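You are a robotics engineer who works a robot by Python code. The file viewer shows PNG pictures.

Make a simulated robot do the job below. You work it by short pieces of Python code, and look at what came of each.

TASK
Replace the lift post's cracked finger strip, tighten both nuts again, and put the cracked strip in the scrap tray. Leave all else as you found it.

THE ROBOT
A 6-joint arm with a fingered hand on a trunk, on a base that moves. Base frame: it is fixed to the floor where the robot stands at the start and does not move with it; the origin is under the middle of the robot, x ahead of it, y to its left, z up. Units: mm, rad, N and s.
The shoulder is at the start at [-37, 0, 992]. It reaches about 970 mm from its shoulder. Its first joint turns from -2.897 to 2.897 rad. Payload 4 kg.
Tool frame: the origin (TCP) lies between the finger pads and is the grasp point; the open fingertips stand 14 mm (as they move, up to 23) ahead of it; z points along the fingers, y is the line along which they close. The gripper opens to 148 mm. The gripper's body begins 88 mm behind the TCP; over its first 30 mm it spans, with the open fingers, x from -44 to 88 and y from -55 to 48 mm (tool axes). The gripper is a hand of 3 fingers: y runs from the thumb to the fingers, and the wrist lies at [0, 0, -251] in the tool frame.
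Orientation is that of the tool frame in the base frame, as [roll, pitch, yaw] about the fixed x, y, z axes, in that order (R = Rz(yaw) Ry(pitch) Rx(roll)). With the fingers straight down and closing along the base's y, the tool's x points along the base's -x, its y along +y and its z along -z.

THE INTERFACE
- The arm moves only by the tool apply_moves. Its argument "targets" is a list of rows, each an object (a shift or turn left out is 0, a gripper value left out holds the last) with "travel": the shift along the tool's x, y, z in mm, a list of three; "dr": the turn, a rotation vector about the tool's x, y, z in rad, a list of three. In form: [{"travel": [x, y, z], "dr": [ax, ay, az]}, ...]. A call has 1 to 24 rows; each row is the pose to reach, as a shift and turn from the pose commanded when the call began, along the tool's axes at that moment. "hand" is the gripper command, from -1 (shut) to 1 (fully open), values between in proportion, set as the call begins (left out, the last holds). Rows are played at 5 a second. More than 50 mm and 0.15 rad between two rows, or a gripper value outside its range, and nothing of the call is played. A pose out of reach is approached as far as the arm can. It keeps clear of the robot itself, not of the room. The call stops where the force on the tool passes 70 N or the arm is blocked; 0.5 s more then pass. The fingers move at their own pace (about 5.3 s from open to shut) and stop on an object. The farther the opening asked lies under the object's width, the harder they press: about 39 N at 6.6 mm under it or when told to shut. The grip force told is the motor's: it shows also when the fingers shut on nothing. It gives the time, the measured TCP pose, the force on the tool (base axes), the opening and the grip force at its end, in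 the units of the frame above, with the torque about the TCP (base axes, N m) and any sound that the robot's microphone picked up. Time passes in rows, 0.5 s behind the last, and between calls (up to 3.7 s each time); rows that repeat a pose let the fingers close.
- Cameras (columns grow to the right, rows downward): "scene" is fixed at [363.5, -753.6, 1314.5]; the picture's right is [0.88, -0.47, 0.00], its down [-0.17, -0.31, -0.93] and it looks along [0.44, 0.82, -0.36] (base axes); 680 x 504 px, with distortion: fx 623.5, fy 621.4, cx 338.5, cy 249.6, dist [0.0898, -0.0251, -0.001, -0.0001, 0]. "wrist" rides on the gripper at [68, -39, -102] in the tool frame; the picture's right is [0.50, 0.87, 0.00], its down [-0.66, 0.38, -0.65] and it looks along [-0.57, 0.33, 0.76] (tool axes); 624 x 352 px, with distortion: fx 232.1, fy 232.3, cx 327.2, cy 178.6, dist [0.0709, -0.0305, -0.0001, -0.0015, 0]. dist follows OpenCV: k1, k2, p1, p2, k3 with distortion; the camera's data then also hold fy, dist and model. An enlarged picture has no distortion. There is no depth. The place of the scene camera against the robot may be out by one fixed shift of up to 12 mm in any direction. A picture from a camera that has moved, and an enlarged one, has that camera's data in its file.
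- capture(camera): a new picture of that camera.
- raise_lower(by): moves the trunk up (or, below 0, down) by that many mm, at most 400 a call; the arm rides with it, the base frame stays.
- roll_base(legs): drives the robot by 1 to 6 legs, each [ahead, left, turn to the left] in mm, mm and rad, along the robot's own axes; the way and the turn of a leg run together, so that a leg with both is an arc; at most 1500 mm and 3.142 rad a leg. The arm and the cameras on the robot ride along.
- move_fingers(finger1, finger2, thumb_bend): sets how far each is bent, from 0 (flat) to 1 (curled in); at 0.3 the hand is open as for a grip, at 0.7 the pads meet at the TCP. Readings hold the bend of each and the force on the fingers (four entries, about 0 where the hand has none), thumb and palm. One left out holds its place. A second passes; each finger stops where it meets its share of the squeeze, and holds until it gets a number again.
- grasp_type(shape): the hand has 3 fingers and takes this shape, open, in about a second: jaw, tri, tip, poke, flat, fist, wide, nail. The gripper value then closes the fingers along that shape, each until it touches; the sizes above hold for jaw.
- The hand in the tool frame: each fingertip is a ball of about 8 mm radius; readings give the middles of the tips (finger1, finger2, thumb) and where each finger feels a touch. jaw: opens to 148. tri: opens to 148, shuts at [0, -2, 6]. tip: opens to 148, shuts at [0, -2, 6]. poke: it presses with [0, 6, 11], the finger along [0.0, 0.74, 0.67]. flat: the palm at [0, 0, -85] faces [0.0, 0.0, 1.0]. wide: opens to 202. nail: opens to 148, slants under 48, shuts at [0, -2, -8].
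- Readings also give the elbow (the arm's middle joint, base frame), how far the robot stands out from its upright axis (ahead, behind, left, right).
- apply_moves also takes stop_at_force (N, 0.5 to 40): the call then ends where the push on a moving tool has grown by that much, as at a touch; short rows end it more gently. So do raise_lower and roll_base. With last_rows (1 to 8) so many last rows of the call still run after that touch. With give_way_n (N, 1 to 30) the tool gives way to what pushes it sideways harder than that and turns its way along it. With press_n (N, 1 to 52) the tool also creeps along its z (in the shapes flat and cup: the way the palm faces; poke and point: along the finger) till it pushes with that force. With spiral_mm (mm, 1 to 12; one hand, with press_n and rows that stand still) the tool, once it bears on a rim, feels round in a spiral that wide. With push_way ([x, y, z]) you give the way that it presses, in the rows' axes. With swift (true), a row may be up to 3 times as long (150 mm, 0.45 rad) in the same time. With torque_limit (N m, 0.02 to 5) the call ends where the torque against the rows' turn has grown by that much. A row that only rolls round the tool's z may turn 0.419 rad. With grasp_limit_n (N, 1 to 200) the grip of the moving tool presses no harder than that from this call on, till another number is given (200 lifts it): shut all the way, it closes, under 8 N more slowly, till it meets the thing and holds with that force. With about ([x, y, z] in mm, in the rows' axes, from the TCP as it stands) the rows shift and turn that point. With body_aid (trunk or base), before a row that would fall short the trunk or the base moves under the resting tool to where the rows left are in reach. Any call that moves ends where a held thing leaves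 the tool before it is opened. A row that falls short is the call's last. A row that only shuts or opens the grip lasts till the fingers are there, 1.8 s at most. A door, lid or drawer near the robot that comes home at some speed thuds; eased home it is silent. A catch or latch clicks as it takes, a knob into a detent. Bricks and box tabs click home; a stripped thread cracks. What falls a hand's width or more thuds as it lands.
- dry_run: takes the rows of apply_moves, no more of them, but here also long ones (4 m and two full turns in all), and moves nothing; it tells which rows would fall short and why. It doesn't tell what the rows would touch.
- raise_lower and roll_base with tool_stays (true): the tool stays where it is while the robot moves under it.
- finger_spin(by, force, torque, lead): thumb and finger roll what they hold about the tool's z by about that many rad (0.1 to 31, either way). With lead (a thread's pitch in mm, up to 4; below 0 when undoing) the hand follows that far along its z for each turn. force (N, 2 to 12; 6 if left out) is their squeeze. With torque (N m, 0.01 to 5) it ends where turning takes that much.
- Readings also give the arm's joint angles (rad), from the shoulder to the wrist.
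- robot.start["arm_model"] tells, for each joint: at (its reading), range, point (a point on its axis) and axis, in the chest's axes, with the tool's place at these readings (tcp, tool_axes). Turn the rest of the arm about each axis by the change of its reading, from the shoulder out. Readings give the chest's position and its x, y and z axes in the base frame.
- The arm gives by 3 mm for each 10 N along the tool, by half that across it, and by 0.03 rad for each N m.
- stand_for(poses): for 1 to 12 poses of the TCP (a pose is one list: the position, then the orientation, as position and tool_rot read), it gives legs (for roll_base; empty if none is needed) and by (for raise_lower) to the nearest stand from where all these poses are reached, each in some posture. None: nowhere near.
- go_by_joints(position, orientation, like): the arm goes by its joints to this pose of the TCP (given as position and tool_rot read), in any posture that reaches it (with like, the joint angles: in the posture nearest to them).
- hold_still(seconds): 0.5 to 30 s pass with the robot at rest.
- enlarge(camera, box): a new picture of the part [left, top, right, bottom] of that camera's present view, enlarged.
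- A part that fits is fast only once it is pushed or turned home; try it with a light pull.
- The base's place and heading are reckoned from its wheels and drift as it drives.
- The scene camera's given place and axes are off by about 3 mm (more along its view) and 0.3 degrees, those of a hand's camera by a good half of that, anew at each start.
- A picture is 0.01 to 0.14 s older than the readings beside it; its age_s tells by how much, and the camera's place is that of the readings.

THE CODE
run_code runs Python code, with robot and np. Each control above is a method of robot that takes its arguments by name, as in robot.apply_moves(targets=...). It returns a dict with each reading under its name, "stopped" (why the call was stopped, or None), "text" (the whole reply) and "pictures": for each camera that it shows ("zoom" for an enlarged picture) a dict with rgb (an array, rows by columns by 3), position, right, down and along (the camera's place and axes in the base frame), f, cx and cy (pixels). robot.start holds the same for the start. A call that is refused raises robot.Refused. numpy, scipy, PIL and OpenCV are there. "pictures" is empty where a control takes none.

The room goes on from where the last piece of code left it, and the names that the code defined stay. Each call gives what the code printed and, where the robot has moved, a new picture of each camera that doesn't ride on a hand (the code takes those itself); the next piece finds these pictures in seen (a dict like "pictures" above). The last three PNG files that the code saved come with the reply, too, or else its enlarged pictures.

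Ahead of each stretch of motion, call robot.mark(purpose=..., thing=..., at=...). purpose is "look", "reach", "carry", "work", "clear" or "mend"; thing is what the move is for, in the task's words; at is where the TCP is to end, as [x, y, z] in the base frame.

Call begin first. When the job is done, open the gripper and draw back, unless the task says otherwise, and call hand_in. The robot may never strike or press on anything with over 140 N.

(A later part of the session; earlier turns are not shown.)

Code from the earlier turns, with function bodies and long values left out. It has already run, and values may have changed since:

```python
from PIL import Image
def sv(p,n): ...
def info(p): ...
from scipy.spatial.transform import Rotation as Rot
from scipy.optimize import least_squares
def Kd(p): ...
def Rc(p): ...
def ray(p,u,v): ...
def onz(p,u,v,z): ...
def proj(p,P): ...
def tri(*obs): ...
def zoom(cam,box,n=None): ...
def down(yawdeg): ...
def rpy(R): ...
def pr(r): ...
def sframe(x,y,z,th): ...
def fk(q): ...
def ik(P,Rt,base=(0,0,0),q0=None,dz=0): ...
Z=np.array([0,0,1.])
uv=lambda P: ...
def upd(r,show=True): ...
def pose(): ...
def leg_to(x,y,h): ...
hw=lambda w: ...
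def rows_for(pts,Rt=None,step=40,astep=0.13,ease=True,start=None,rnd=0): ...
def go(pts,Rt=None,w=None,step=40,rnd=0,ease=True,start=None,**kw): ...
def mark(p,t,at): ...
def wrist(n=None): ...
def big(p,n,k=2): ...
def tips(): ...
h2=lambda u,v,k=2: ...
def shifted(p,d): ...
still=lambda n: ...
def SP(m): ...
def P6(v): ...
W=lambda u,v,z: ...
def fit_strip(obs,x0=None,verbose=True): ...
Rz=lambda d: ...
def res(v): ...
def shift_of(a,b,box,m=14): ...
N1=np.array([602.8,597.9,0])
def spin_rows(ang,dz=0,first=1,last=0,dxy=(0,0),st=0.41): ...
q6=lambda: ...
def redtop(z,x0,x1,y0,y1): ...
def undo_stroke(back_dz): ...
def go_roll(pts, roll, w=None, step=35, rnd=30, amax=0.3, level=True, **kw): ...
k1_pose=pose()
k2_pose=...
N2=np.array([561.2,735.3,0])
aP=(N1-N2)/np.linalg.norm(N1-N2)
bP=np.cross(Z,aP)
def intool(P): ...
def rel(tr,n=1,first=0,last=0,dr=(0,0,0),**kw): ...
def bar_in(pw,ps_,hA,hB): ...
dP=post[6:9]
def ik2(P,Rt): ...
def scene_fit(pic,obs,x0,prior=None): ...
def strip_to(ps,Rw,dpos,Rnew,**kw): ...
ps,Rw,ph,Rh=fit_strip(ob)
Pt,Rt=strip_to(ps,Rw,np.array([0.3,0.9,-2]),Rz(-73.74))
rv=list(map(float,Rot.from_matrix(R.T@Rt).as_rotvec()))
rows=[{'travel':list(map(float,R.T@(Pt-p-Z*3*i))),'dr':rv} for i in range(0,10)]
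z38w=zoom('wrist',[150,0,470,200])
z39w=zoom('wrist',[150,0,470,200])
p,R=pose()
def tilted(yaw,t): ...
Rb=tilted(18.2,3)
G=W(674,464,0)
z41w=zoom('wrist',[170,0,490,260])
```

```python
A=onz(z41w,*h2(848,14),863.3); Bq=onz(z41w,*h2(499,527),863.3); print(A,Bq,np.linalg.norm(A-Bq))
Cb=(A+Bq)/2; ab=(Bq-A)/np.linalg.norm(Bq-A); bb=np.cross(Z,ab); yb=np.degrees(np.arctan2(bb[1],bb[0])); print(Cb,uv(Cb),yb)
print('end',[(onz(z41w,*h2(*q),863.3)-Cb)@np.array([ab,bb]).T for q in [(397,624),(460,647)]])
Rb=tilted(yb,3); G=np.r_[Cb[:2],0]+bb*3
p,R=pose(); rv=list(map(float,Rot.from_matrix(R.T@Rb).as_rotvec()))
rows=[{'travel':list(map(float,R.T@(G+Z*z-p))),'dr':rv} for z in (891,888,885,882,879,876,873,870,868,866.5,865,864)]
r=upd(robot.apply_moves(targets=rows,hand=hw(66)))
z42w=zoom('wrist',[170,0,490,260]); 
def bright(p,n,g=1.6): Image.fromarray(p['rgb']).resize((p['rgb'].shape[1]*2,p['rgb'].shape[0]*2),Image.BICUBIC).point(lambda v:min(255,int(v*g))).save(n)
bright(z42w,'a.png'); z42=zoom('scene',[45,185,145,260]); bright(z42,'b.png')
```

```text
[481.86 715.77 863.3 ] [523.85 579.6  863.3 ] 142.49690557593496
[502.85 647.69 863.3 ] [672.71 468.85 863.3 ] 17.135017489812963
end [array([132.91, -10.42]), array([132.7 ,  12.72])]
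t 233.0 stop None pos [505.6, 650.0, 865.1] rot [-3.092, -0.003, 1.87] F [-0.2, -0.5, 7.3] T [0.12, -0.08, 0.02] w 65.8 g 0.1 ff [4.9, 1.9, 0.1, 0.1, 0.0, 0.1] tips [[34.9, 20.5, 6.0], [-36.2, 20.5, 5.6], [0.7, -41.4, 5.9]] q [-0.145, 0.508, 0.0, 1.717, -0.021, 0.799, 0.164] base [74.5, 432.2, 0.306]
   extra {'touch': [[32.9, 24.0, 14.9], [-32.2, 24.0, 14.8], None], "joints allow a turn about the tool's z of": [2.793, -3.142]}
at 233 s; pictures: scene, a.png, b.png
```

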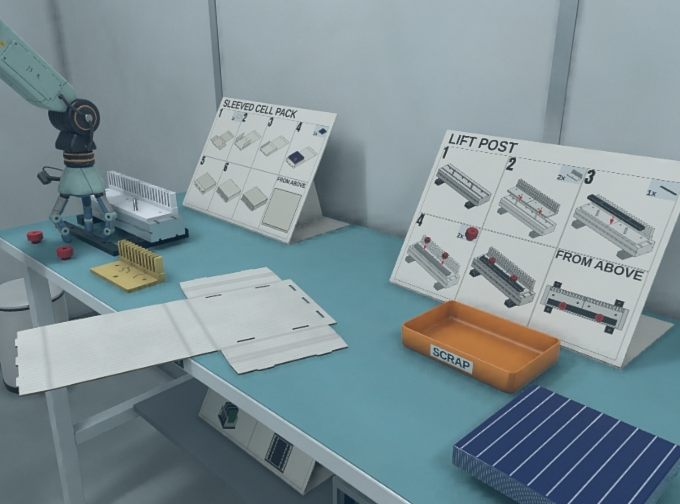

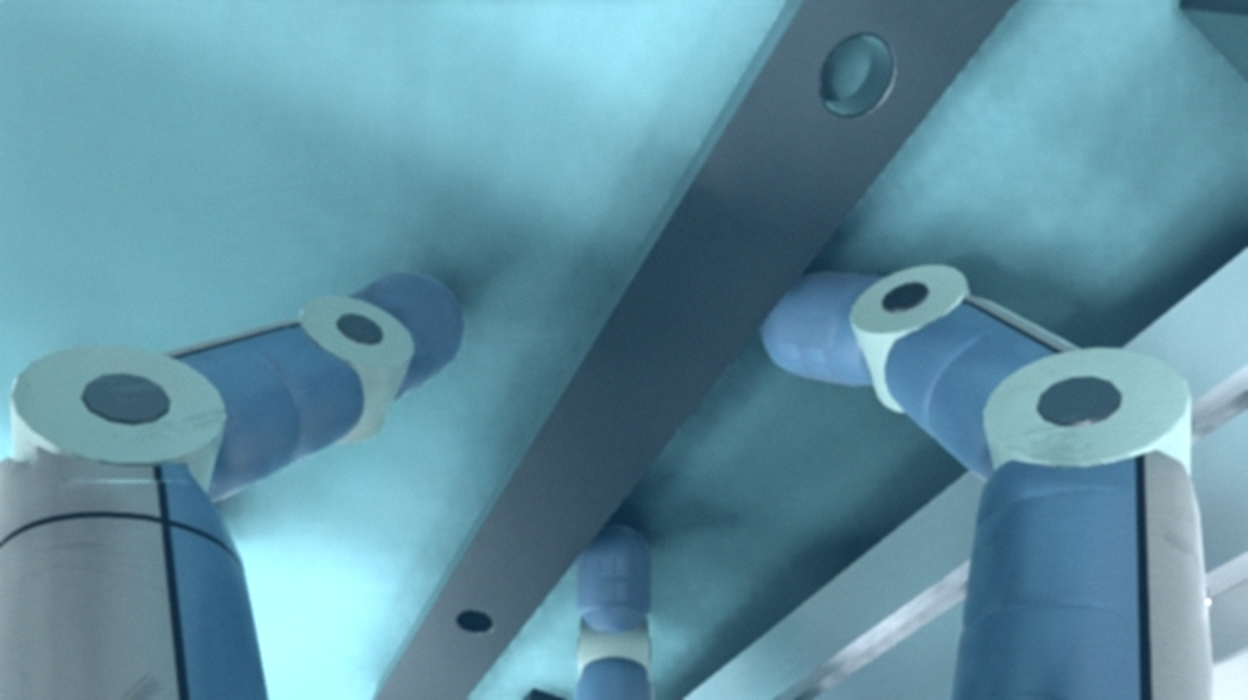

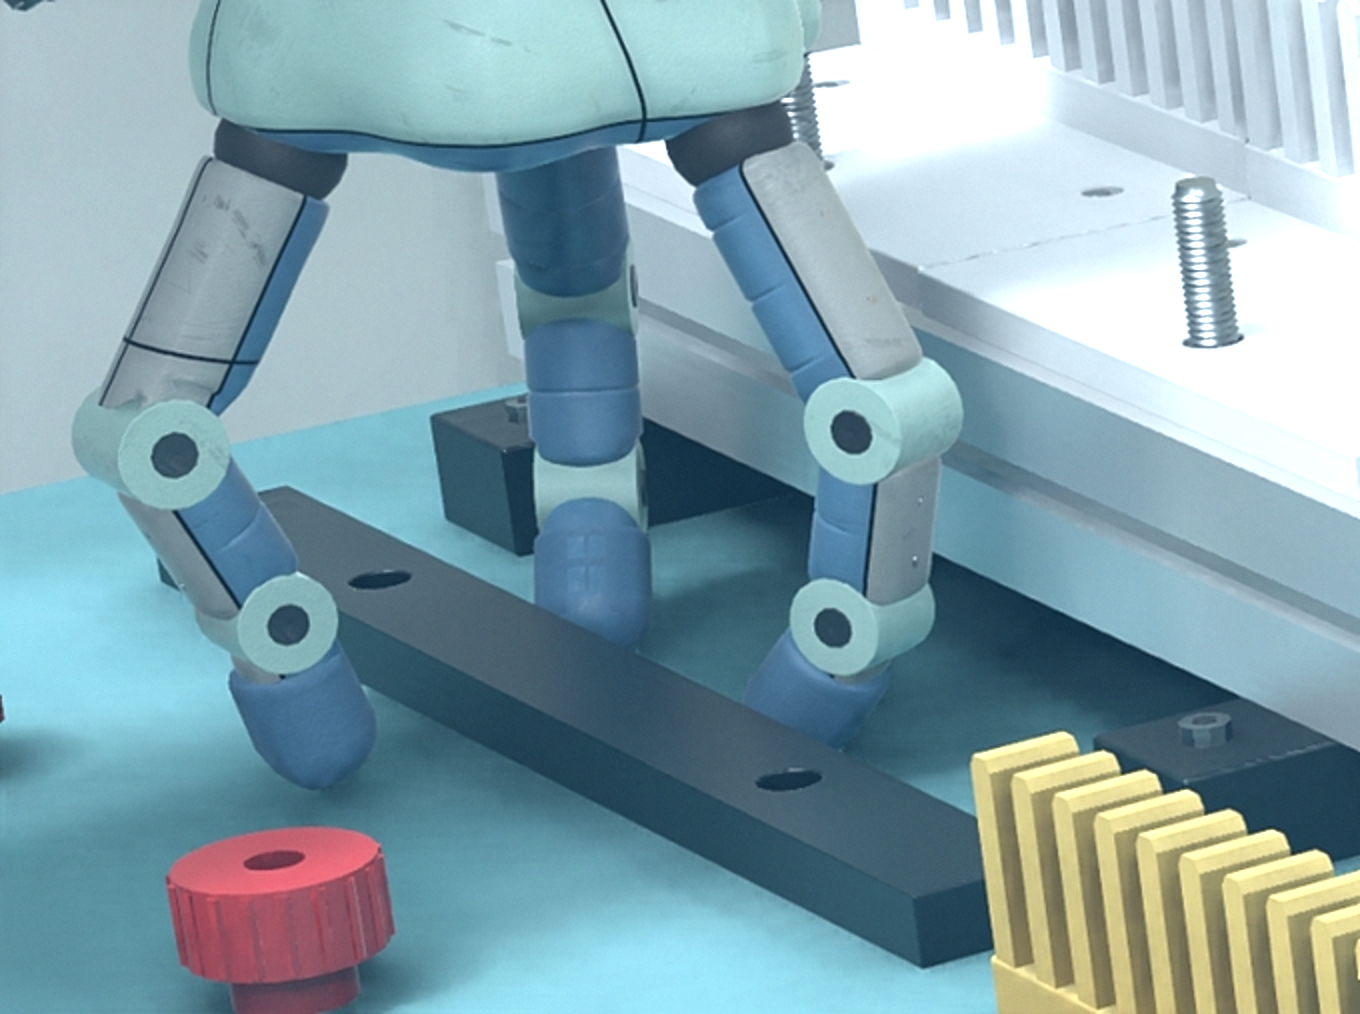

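```python
r=upd(robot.apply_moves(targets=still(7),hand=-1,grasp_limit_n=10)); print(r['bend'])
p,R=pose(); print('tips',tips()); print('touch',[None if t is None else p+R@np.array(t) for t in r['touch']])
z43w=zoom('wrist',[170,0,490,260]); bright(z43w,'a.png'); z43=zoom('scene',[45,185,145,260]); bright(z43,'b.png')
```

```text
t 236.4 stop None pos [506.0, 650.6, 864.3] rot [-3.09, 0.0, 1.872] F [2.9, -0.4, 3.0] T [0.02, -0.03, -0.01] w 34.7 g 10.0 ff [6.7, 8.0, 0.0, 0.0, 11.6, 0.0] tips [[25.2, 17.0, 5.0], [-23.9, 16.8, 3.8], [0.0, -18.0, 6.0]] q [-0.147, 0.511, 0.0, 1.714, -0.023, 0.801, 0.166] base [74.5, 432.2, 0.306]
   extra {'mean force': [0.96, 0.09, 4.25], 'touch': [[24.9, 10.7, 5.4], [-24.4, 11.5, 4.8], [-0.7, -13.0, 5.5]], "joints allow a turn about the tool's z of": [2.793, -3.142]}
[0.58, 0.59, 0.64]
tips [[514.49 679.63 858.43]
 [528.93 632.7  859.64]
 [488.54 645.18 859.24]]
touch [array([508.55, 677.47, 858.36]), array([523.97, 630.63, 858.91]), array([493.54, 646.  , 859.48])]
at 236 s; pictures: scene, a.png, b.png
```

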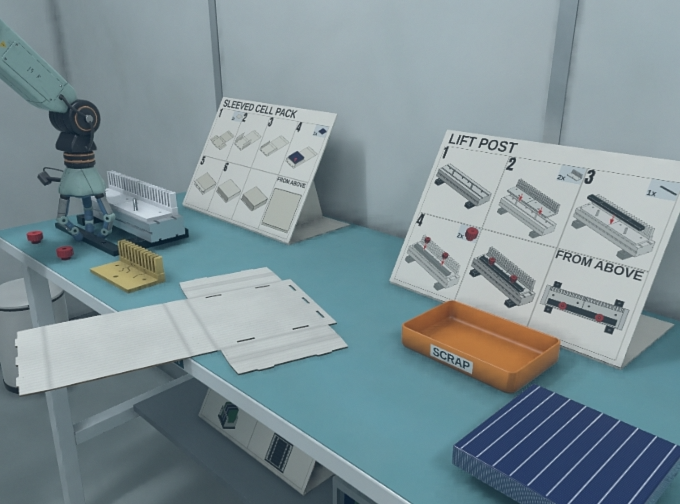

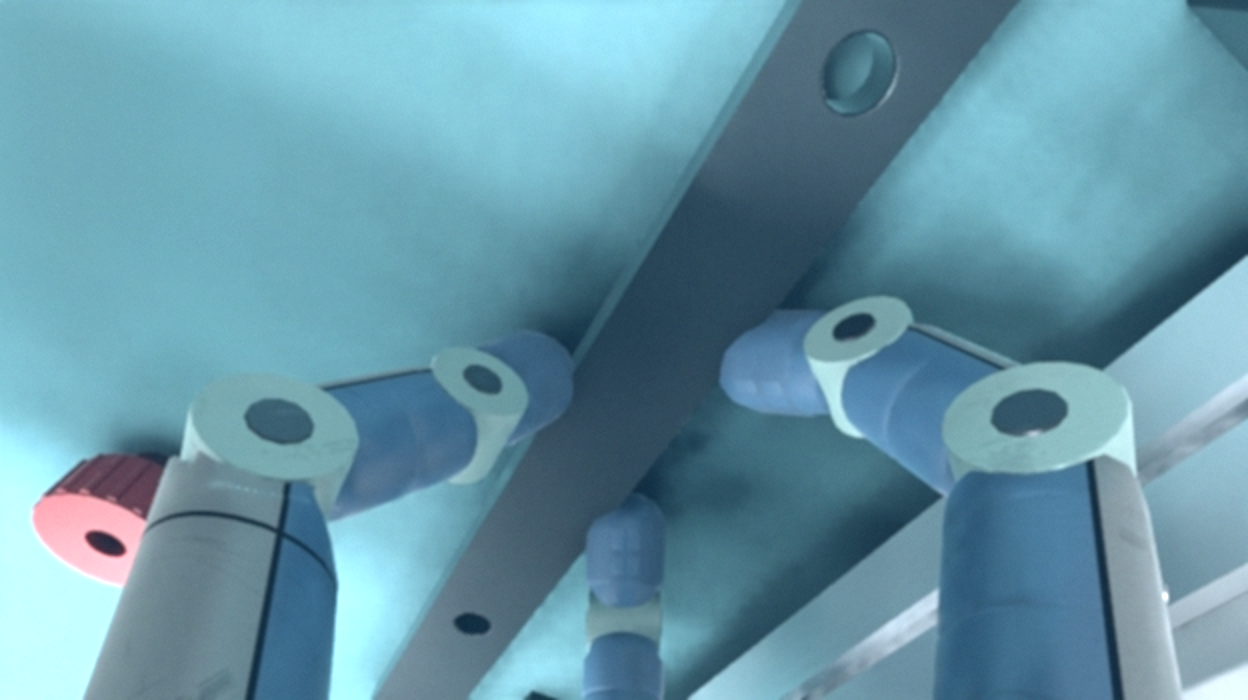

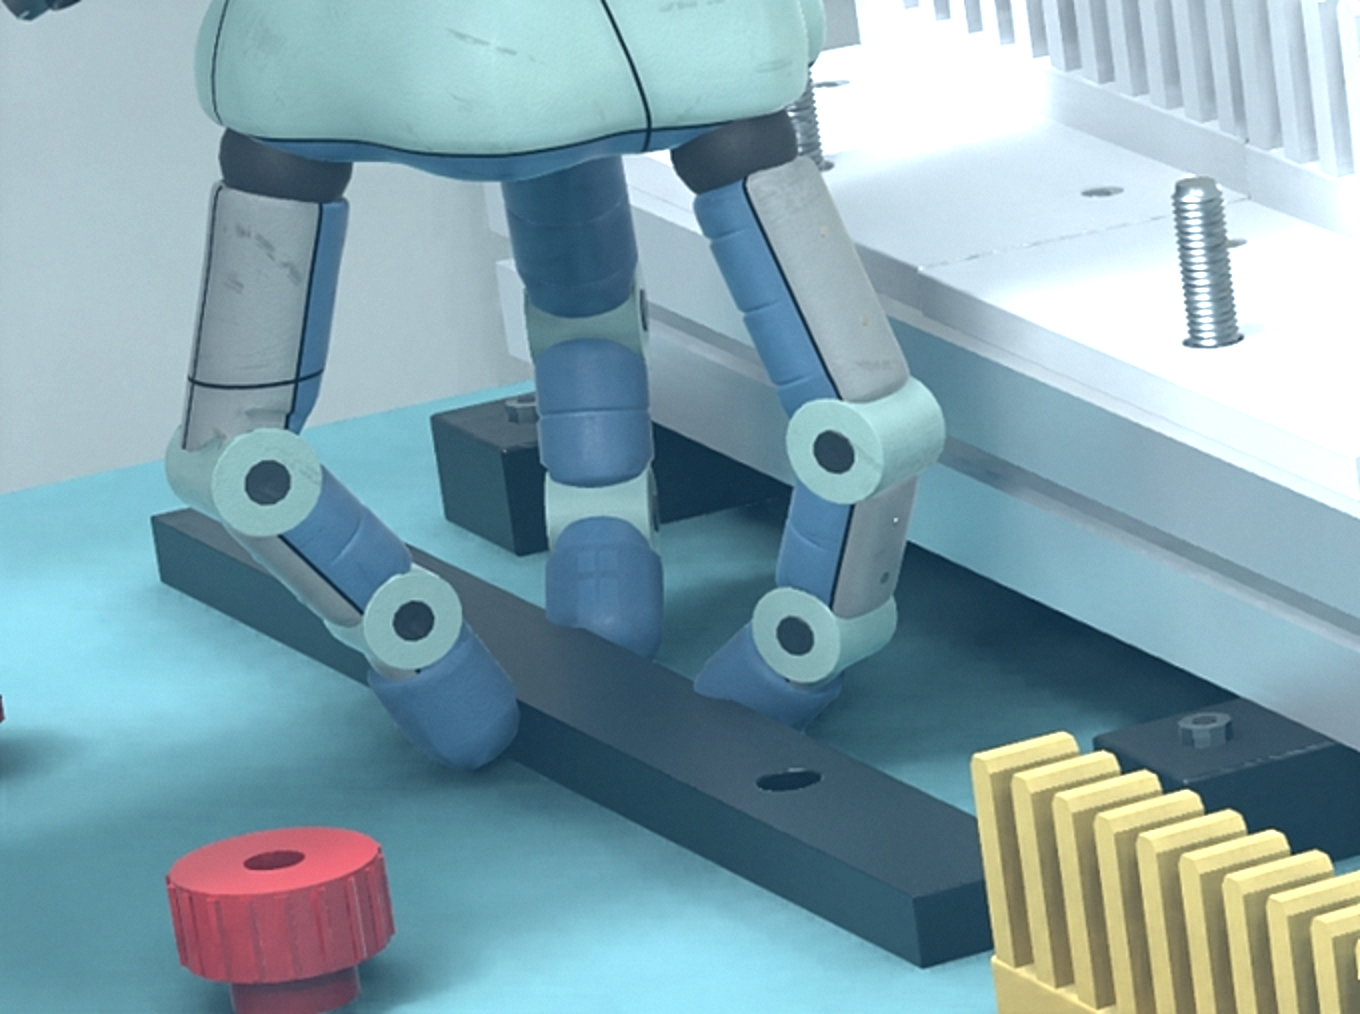

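```python
BC=(N1+N2)/2
mark('carry','clamp bar',BC+Z*932)
p,R=pose()
r=go([p+Z*13],step=2.5); print(r['bend'])
p,R=pose(); print('tips',tips()); print('touch',[None if t is None else p+R@np.array(t) for t in r['touch']])
z44w=zoom('wrist',[170,0,490,260]); bright(z44w,'a.png'); z44=zoom('scene',[45,185,145,260]); bright(z44,'b.png')
```

```text
t 238.2 stop None pos [505.3, 649.8, 876.8] rot [-3.09, 0.0, 1.87] F [0.6, -0.6, -1.3] T [0.04, -0.01, 0.02] w 34.0 g 9.5 ff [4.3, 4.8, 0.0, 0.1, 9.2, 0.1] tips [[22.4, 16.9, 3.9], [-22.3, 16.6, 4.5], [0.0, -18.0, 6.0]] q [-0.145, 0.489, 0.0, 1.712, -0.023, 0.826, 0.164] base [74.5, 432.2, 0.306]
   extra {'touch': [[23.2, 11.2, 4.8], [-21.8, 11.0, 4.8], [-0.7, -13.0, 6.7]], "joints allow a turn about the tool's z of": [2.793, -3.142]}
[0.59, 0.6, 0.64]
tips [[514.63 676.12 872.03]
 [527.49 633.31 871.45]
 [487.83 644.41 871.74]]
touch [array([508.91, 675.19, 871.43]), array([521.99, 632.13, 871.44]), array([492.77, 645.2 , 870.78])]
at 238 s; pictures: scene, a.png, b.png
```

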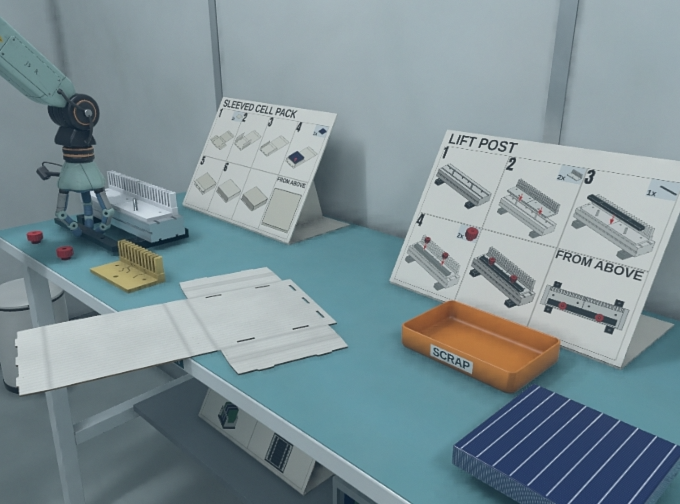

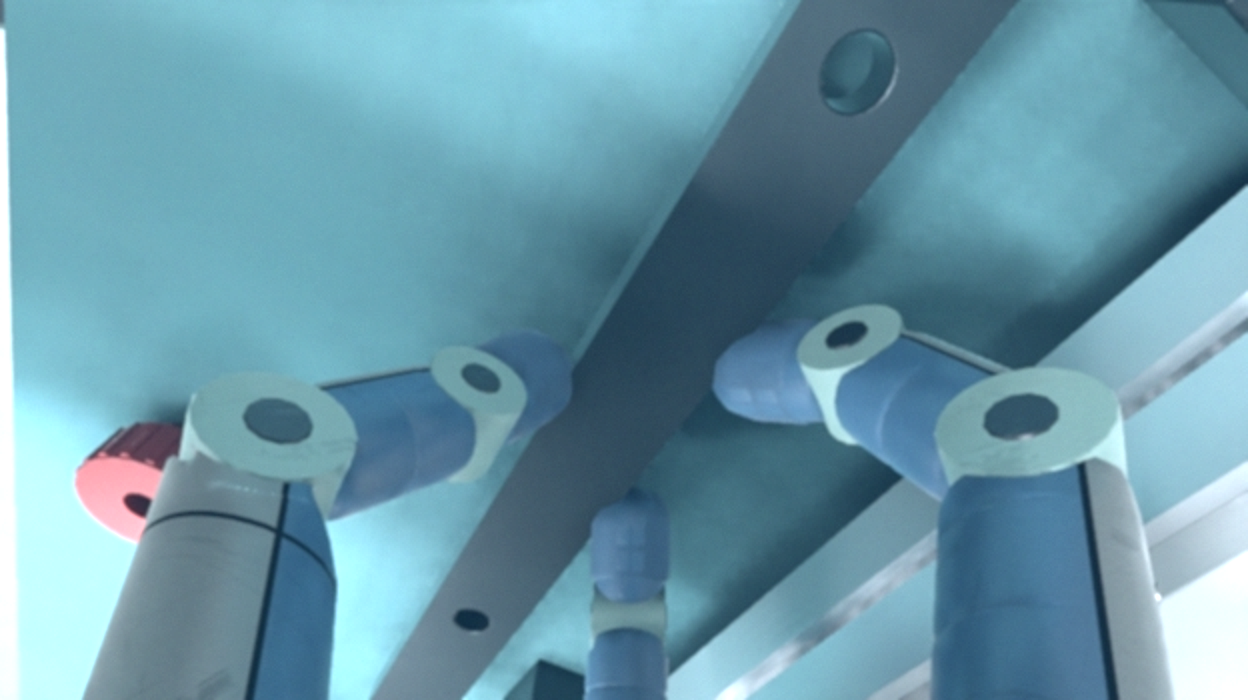

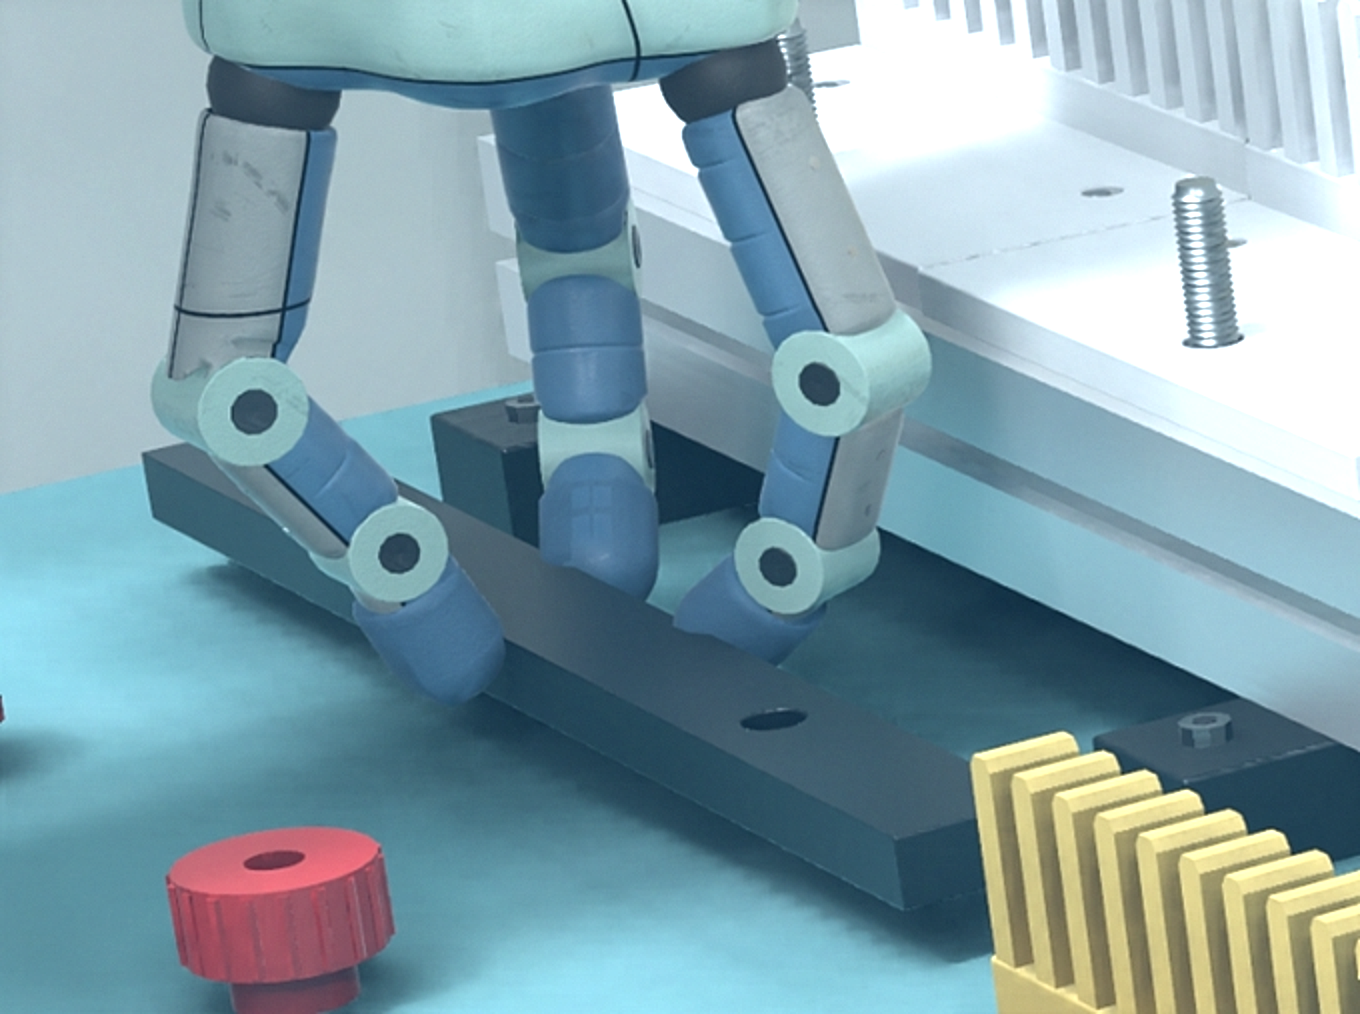

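```python
hA,hB=bar_in(z44w,pose(),(858,72),(471,620)); print(hA,hB)
p,R=pose()
S1=np.array([602.0,598.9,0]); S2=np.array([560.9,735.3,0])
ab=R@(hB-hA); dy=np.degrees(np.arctan2(*(S1-S2)[1::-1])-np.arctan2(ab[1],ab[0])); print(dy)
Rt=Rz(dy)@R; G=(S1+S2)/2-Rt@(hA+hB)/2; G[2]=0; print(G)
r=go([np.r_[p[:2],976],G+Z*976,G+Z*964],Rt,step=11,rnd=22)
z45w=zoom('wrist',[170,0,490,260]); bright(z45w,'a.png',1.3); z45=zoom('scene',[75,155,185,237]); bright(z45,'b.png',1.2); w45=wrist('c.png')
```

```text
[70.58 -1.16  2.78] [-71.92  -1.21   2.79]
-0.3544039390340723
[582.53 668.13   0.  ]
t 242.7 stop None pos [581.6, 667.9, 962.5] rot [-3.087, 0.0, 1.871] F [-0.5, -0.2, -2.0] T [0.0, 0.01, 0.01] w 33.9 g 10.1 ff [4.5, 5.1, 0.1, 0.0, 9.6, 0.1] tips [[22.4, 16.9, 3.9], [-20.4, 16.5, 4.6], [0.0, -18.0, 6.0]] q [-0.12, 0.559, 0.0, 1.292, -0.014, 1.176, 0.129] base [74.5, 432.2, 0.306]
   extra {'touch': [[23.0, 10.6, 5.0], [-21.2, 10.8, 4.0], [-0.8, -12.7, 6.2]], "joints allow a turn about the tool's z of": [2.793, -3.142]}
at 243 s; pictures: scene, a.png, b.png, c.png
```

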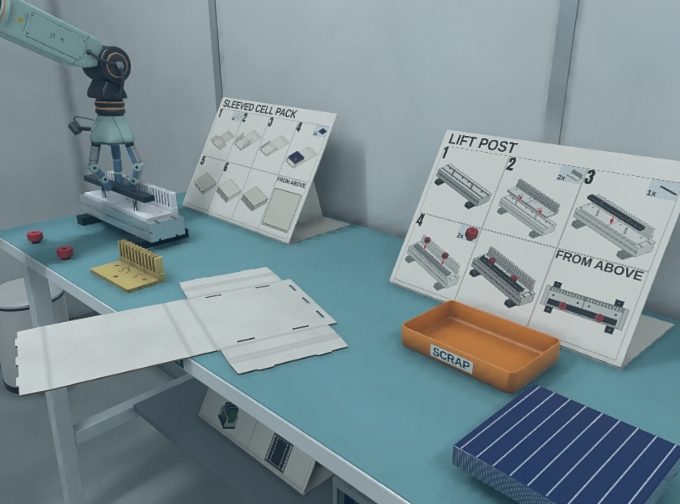

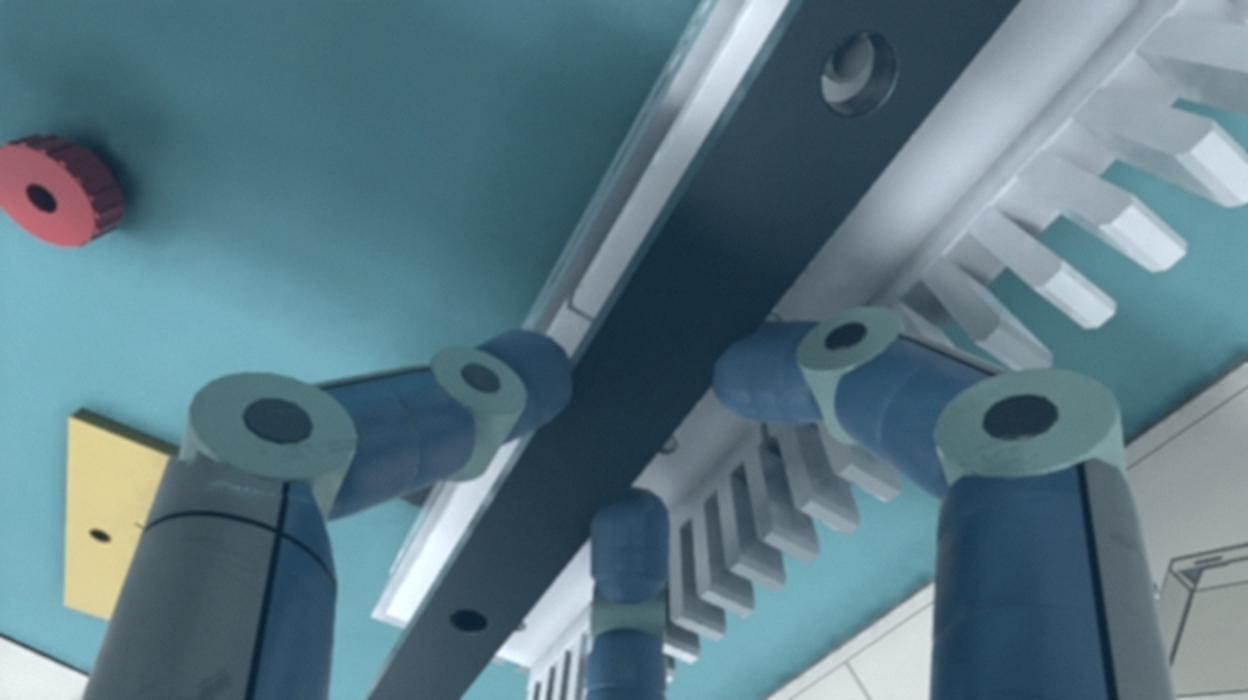

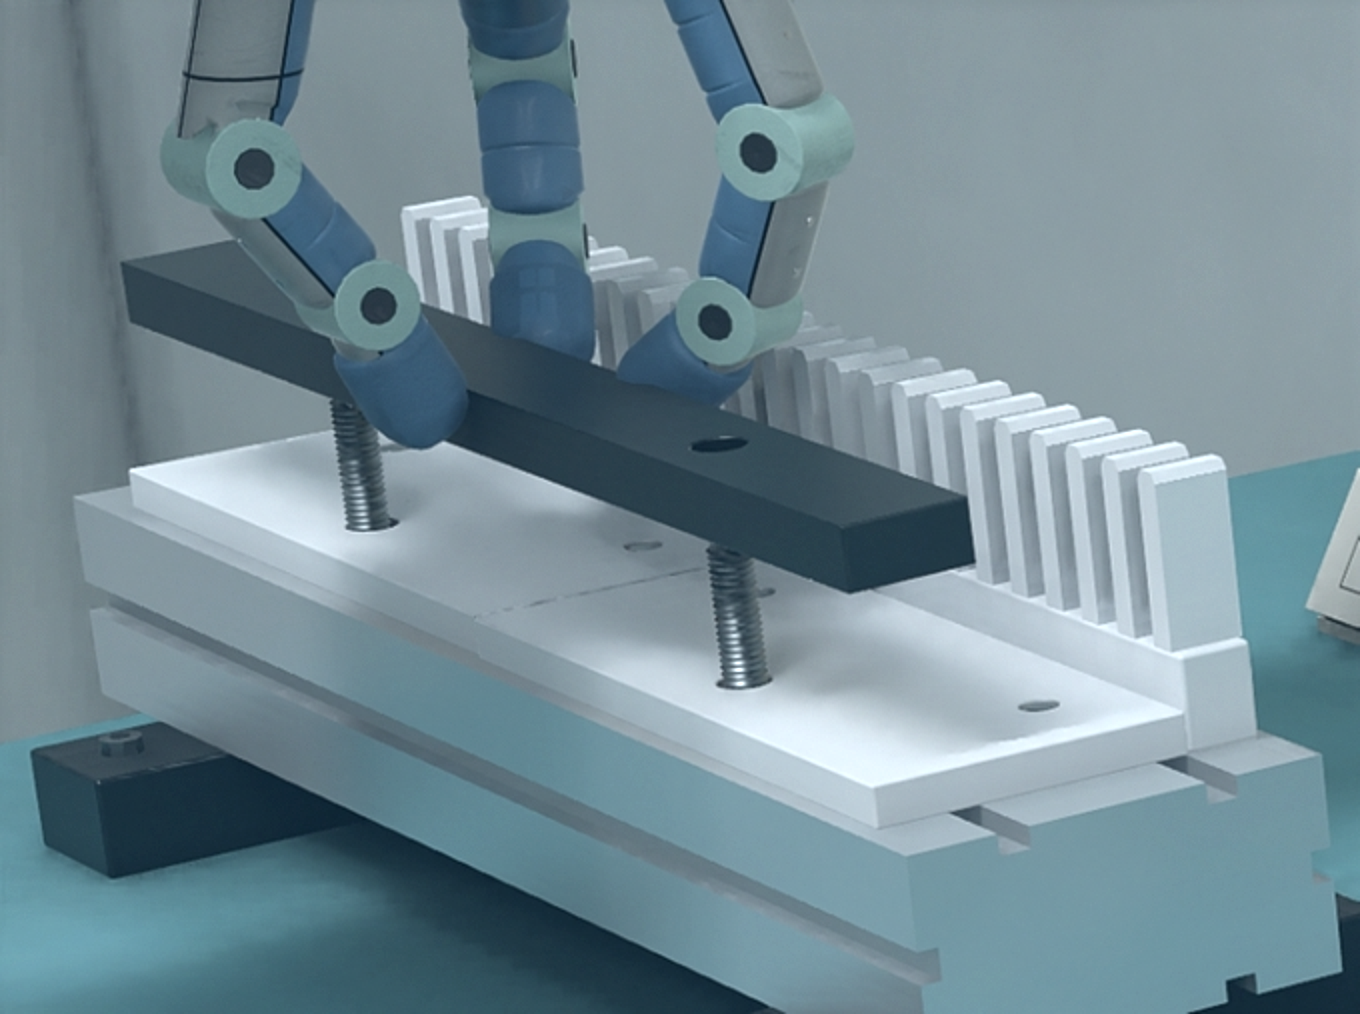

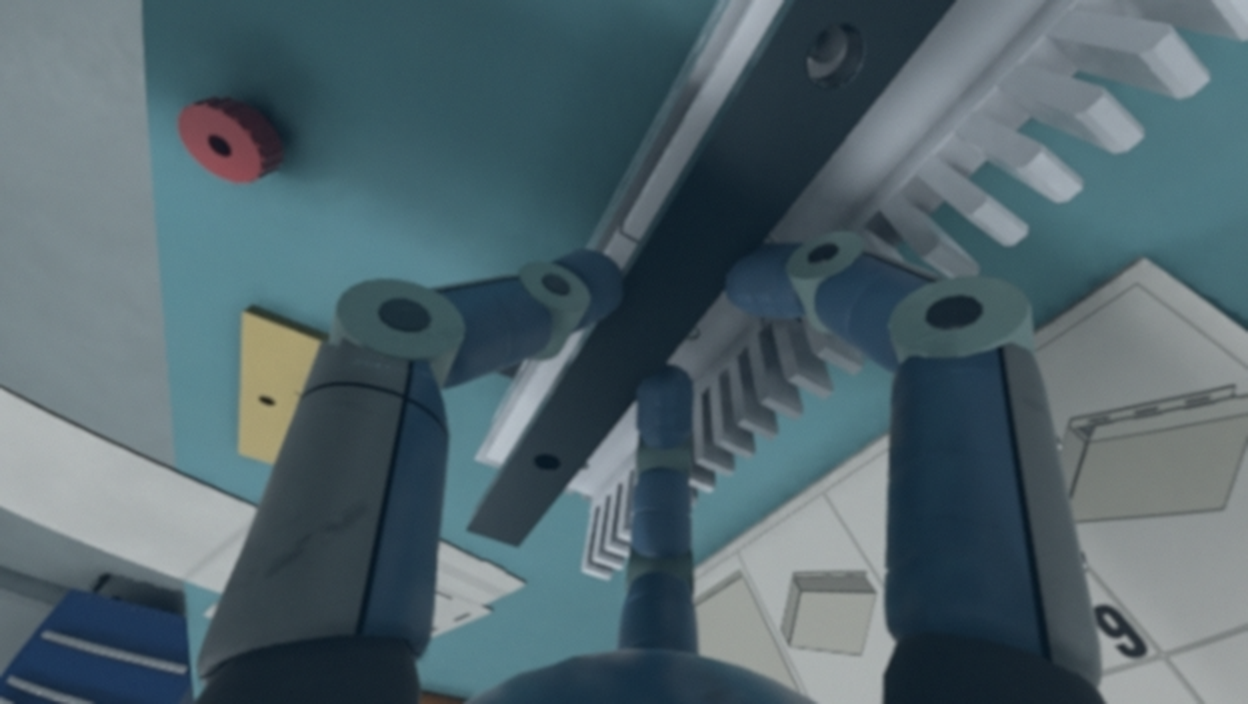

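```python
zh=zoom('wrist',[380,5,460,50]); bright(zh,'a.png',1.5)
hA,hB=bar_in(z45w,pose(),(860,74),(468,621)); p,R=pose(); A=p+R@hA; Bq=p+R@hB; print(A,Bq)
sc=shifted(z45,dP)
def on_y(pic,u,v,y):
    o_,r_=ray(pic,u,v); return o_+r_*((y-o_[1])/r_[1])
print('near hole',on_y(sc,*h2(719,444),599),'near stud base',on_y(sc,*h2(743,682),599))
print('far stud base',on_y(sc,*h2(368,523),735.3))
# fit bar to scene
def res(v):
    F=P6(v); L=265.7/2; w_=12.1
    return np.concatenate([proj(sc,F(np.array(P)))[0]-h2(*q) for P,q in [((71.25,0,0),(719,444)),((L,-w_,0),(843,529)),((L,w_,0),(967,499)),((-L,-w_,0),(121,263)),((L,-w_,-12.3),(849,594)),((L,w_,-12.3),(973,563)),((-L,-w_,-12.3),(130,322)),((-L,w_,0),(234,240))]]+[[2*(v[1]-(A[1]+Bq[1])/2)]])
o=least_squares(res,[582,667,960,0,0,-1.28]); F=P6(o.x); print(o.x[:3],np.degrees(o.x[3:]),o.fun.std(),F(np.array([71.25,0,0])),F(np.array([-71.25,0,0])))
print('axis at stud tip height ->',(proj(zh,np.r_[A[:2],944.3])+.5)*2,(proj(zh,A)+.5)*2,(proj(zh,np.r_[A[:2],944.3]+bP)+.5)*2,(proj(zh,np.r_[A[:2],944.3]+aP)+.5)*2)
```

```text
[558.55 736.81 963.76] [599.65 600.36 963.76]
near hole [602.75 599.   961.17] near stud base [602.   599.   917.99]
far stud base [560.29 735.3  918.03]
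[581.16 668.67 960.27] [  0.75  -0.22 -72.06] 1.2318427577272768 [603.11 600.89 960.54] [559.22 736.46 960.01]
axis at stud tip height -> [[419.97 249.91]] [[595.99 352.  ]] [[447.6 271.9]] [[394.93 286.83]]
at 243 s; pictures: a.png
```

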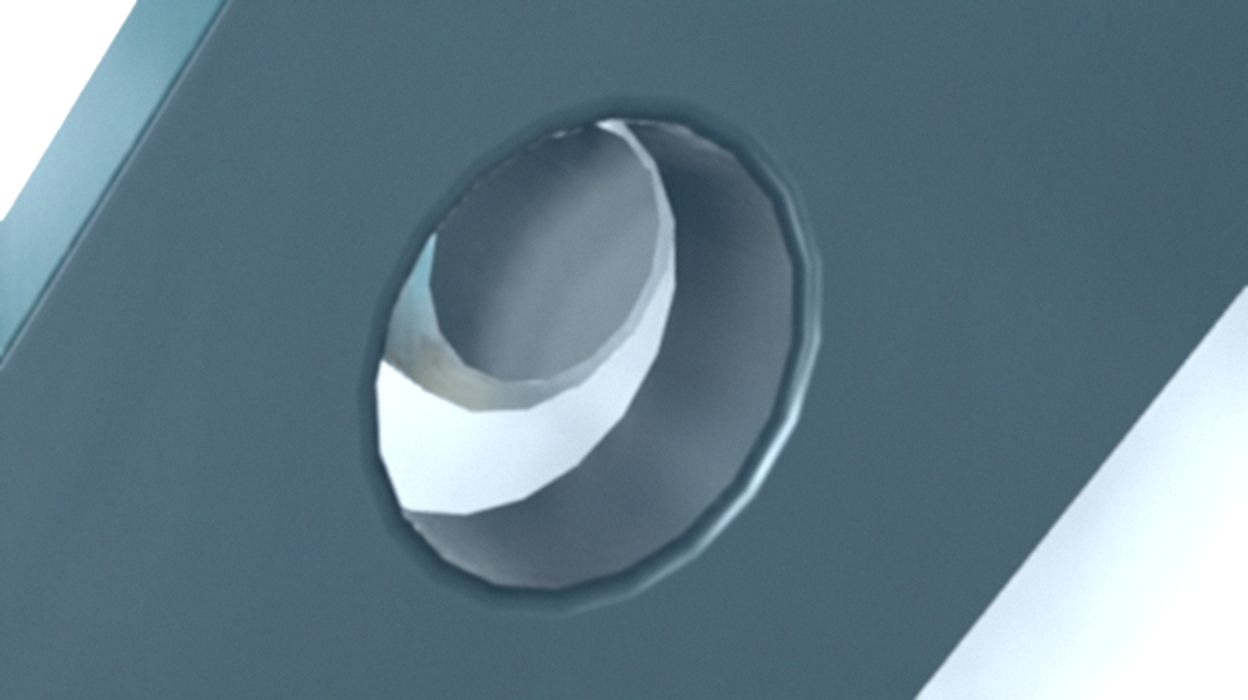

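```python
p,R=pose(); Rt=Rz(-0.77)@R; Pt=p+1.0*bP-1.6*aP; rv=list(map(float,Rot.from_matrix(R.T@Rt).as_rotvec()))
rows=[{'travel':list(map(float,R.T@(Pt-p-Z*d))),'dr':rv} for d in (0,1.5,3.5,6,9,13,17,21,25,28,30,32,34)]
r=upd(robot.apply_moves(targets=rows,stop_at_force=3))
z46w=zoom('wrist',[170,0,490,260]); bright(z46w,'a.png',1.3); z46=zoom('scene',[75,155,185,237]); bright(z46,'b.png',1.2)
```

```text
t 246.0 stop stopped in row 13: the force on the tool changed by as much as was asked; the commanded pose now lies on the row's line, as far along as the tool got pos [584.3, 669.8, 934.5] rot [-3.089, 0.0, 1.854] F [0.4, -0.2, -1.4] T [-0.02, -0.02, -0.02] w 33.9 g 10.0 ff [4.8, 5.1, 0.0, 0.1, 9.8, 0.1] tips [[22.4, 16.9, 3.9], [-20.4, 16.5, 4.6], [0.0, -18.0, 6.0]] q [-0.12, 0.595, 0.0, 1.316, -0.014, 1.115, 0.148] base [74.5, 432.2, 0.306]
   extra {'touch': [[22.8, 11.3, 4.2], [-21.7, 10.9, 3.4], [0.2, -12.8, 5.1]], "joints allow a turn about the tool's z of": [2.793, -3.142], 'stopped in row 13': "the force on the tool changed by as much as was asked; the commanded pose now lies on the row's line, as far along as the tool got"}
at 246 s; pictures: scene, a.png, b.png
```

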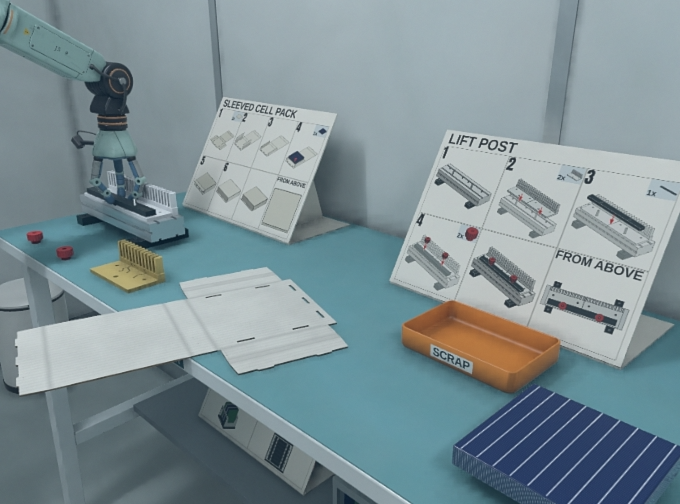

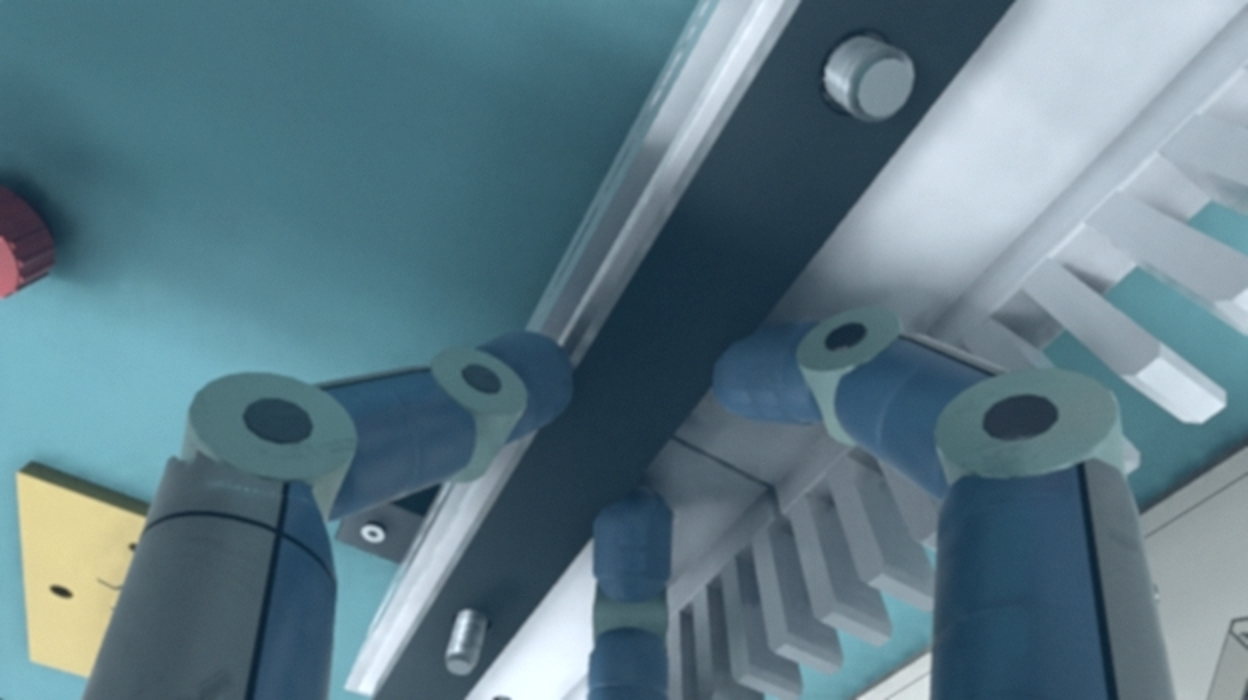

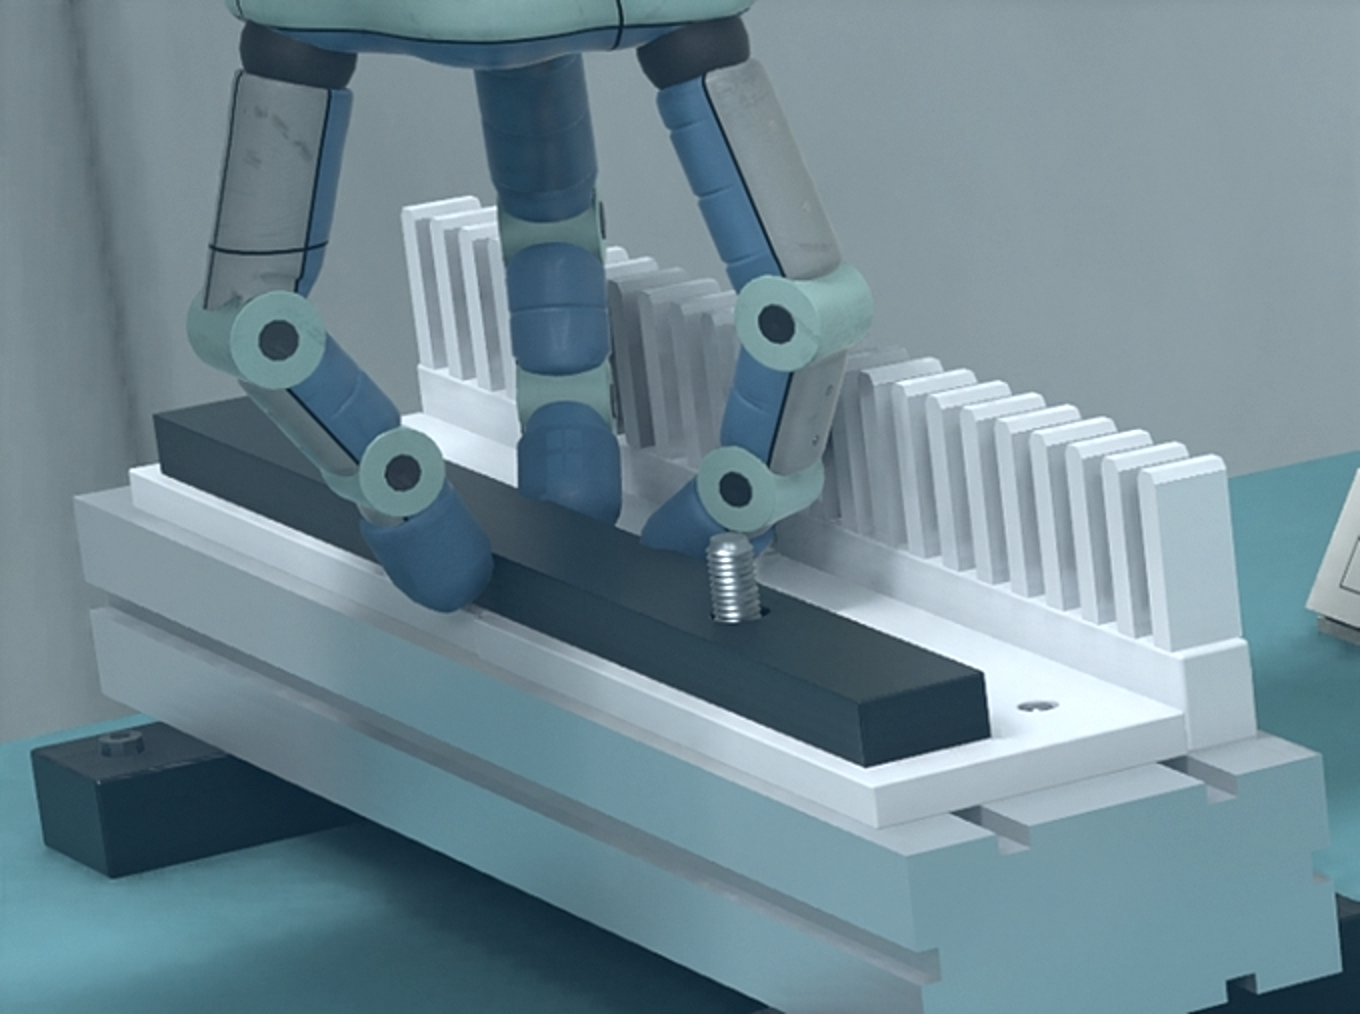

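```python
p,R=pose()
mark('clear','clamp bar',p+Z*45)
r=upd(robot.apply_moves(targets=still(1),hand=hw(60)))
k2=onz(z45w,*h2(41,198),872.6); print('nut K1 seen',k2, k1_pose[0],k2_pose[0])
G=np.r_[k2_pose[0][:2],0]
mark('reach','far nut',G+Z*872.5)
r=go([p+Z*42,G+Z*965,G+Z*897],down(105),rnd=40,step=28)
w47=wrist('a.png'); z47w=zoom('wrist',[230,60,430,172]); bright(z47w,'b.png',1.3); z47=zoom('scene',[75,155,185,237]); bright(z47,'c.png',1.2)
```

```text
t 247.3 stop None pos [584.8, 669.7, 934.6] rot [-3.091, 0.002, 1.852] F [0.7, 0.4, 1.8] T [-0.03, -0.08, 0.03] w 63.1 g 0.0 ff [0.2, 2.5, 0.0, 0.0, 0.0, 0.1] tips [[36.0, 21.2, 6.2], [-35.0, 21.3, 6.9], [0.4, -38.9, 6.7]] q [-0.12, 0.593, 0.0, 1.316, -0.014, 1.114, 0.15] base [74.5, 432.2, 0.306]
   extra {'mean force': [0.31, -0.34, 0.64], 'touch': [None, [-32.2, 25.2, 15.1], None], "joints allow a turn about the tool's z of": [2.793, -3.142]}
nut K1 seen [447.45 551.02 872.6 ] [450.6 549.5 872.6] [409.3 684.6 872.4]
t 250.8 stop None pos [408.5, 683.7, 897.4] rot [3.134, 0.0, -2.875] F [-0.7, 0.8, -0.1] T [0.01, -0.03, 0.03] w 59.9 g 0.1 ff [0.0, 0.0, 0.0, 0.0, 0.0, 0.0] tips [[32.7, 18.6, 5.7], [-33.1, 19.4, 5.8], [0.4, -38.9, 6.7]] q [-0.321, 0.302, 0.0, 2.004, -0.075, 0.675, -1.154] base [74.5, 432.2, 0.306]
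   extra {"joints allow a turn about the tool's z of": [4.189, -1.745]}
at 251 s; pictures: scene, a.png, b.png, c.png
```

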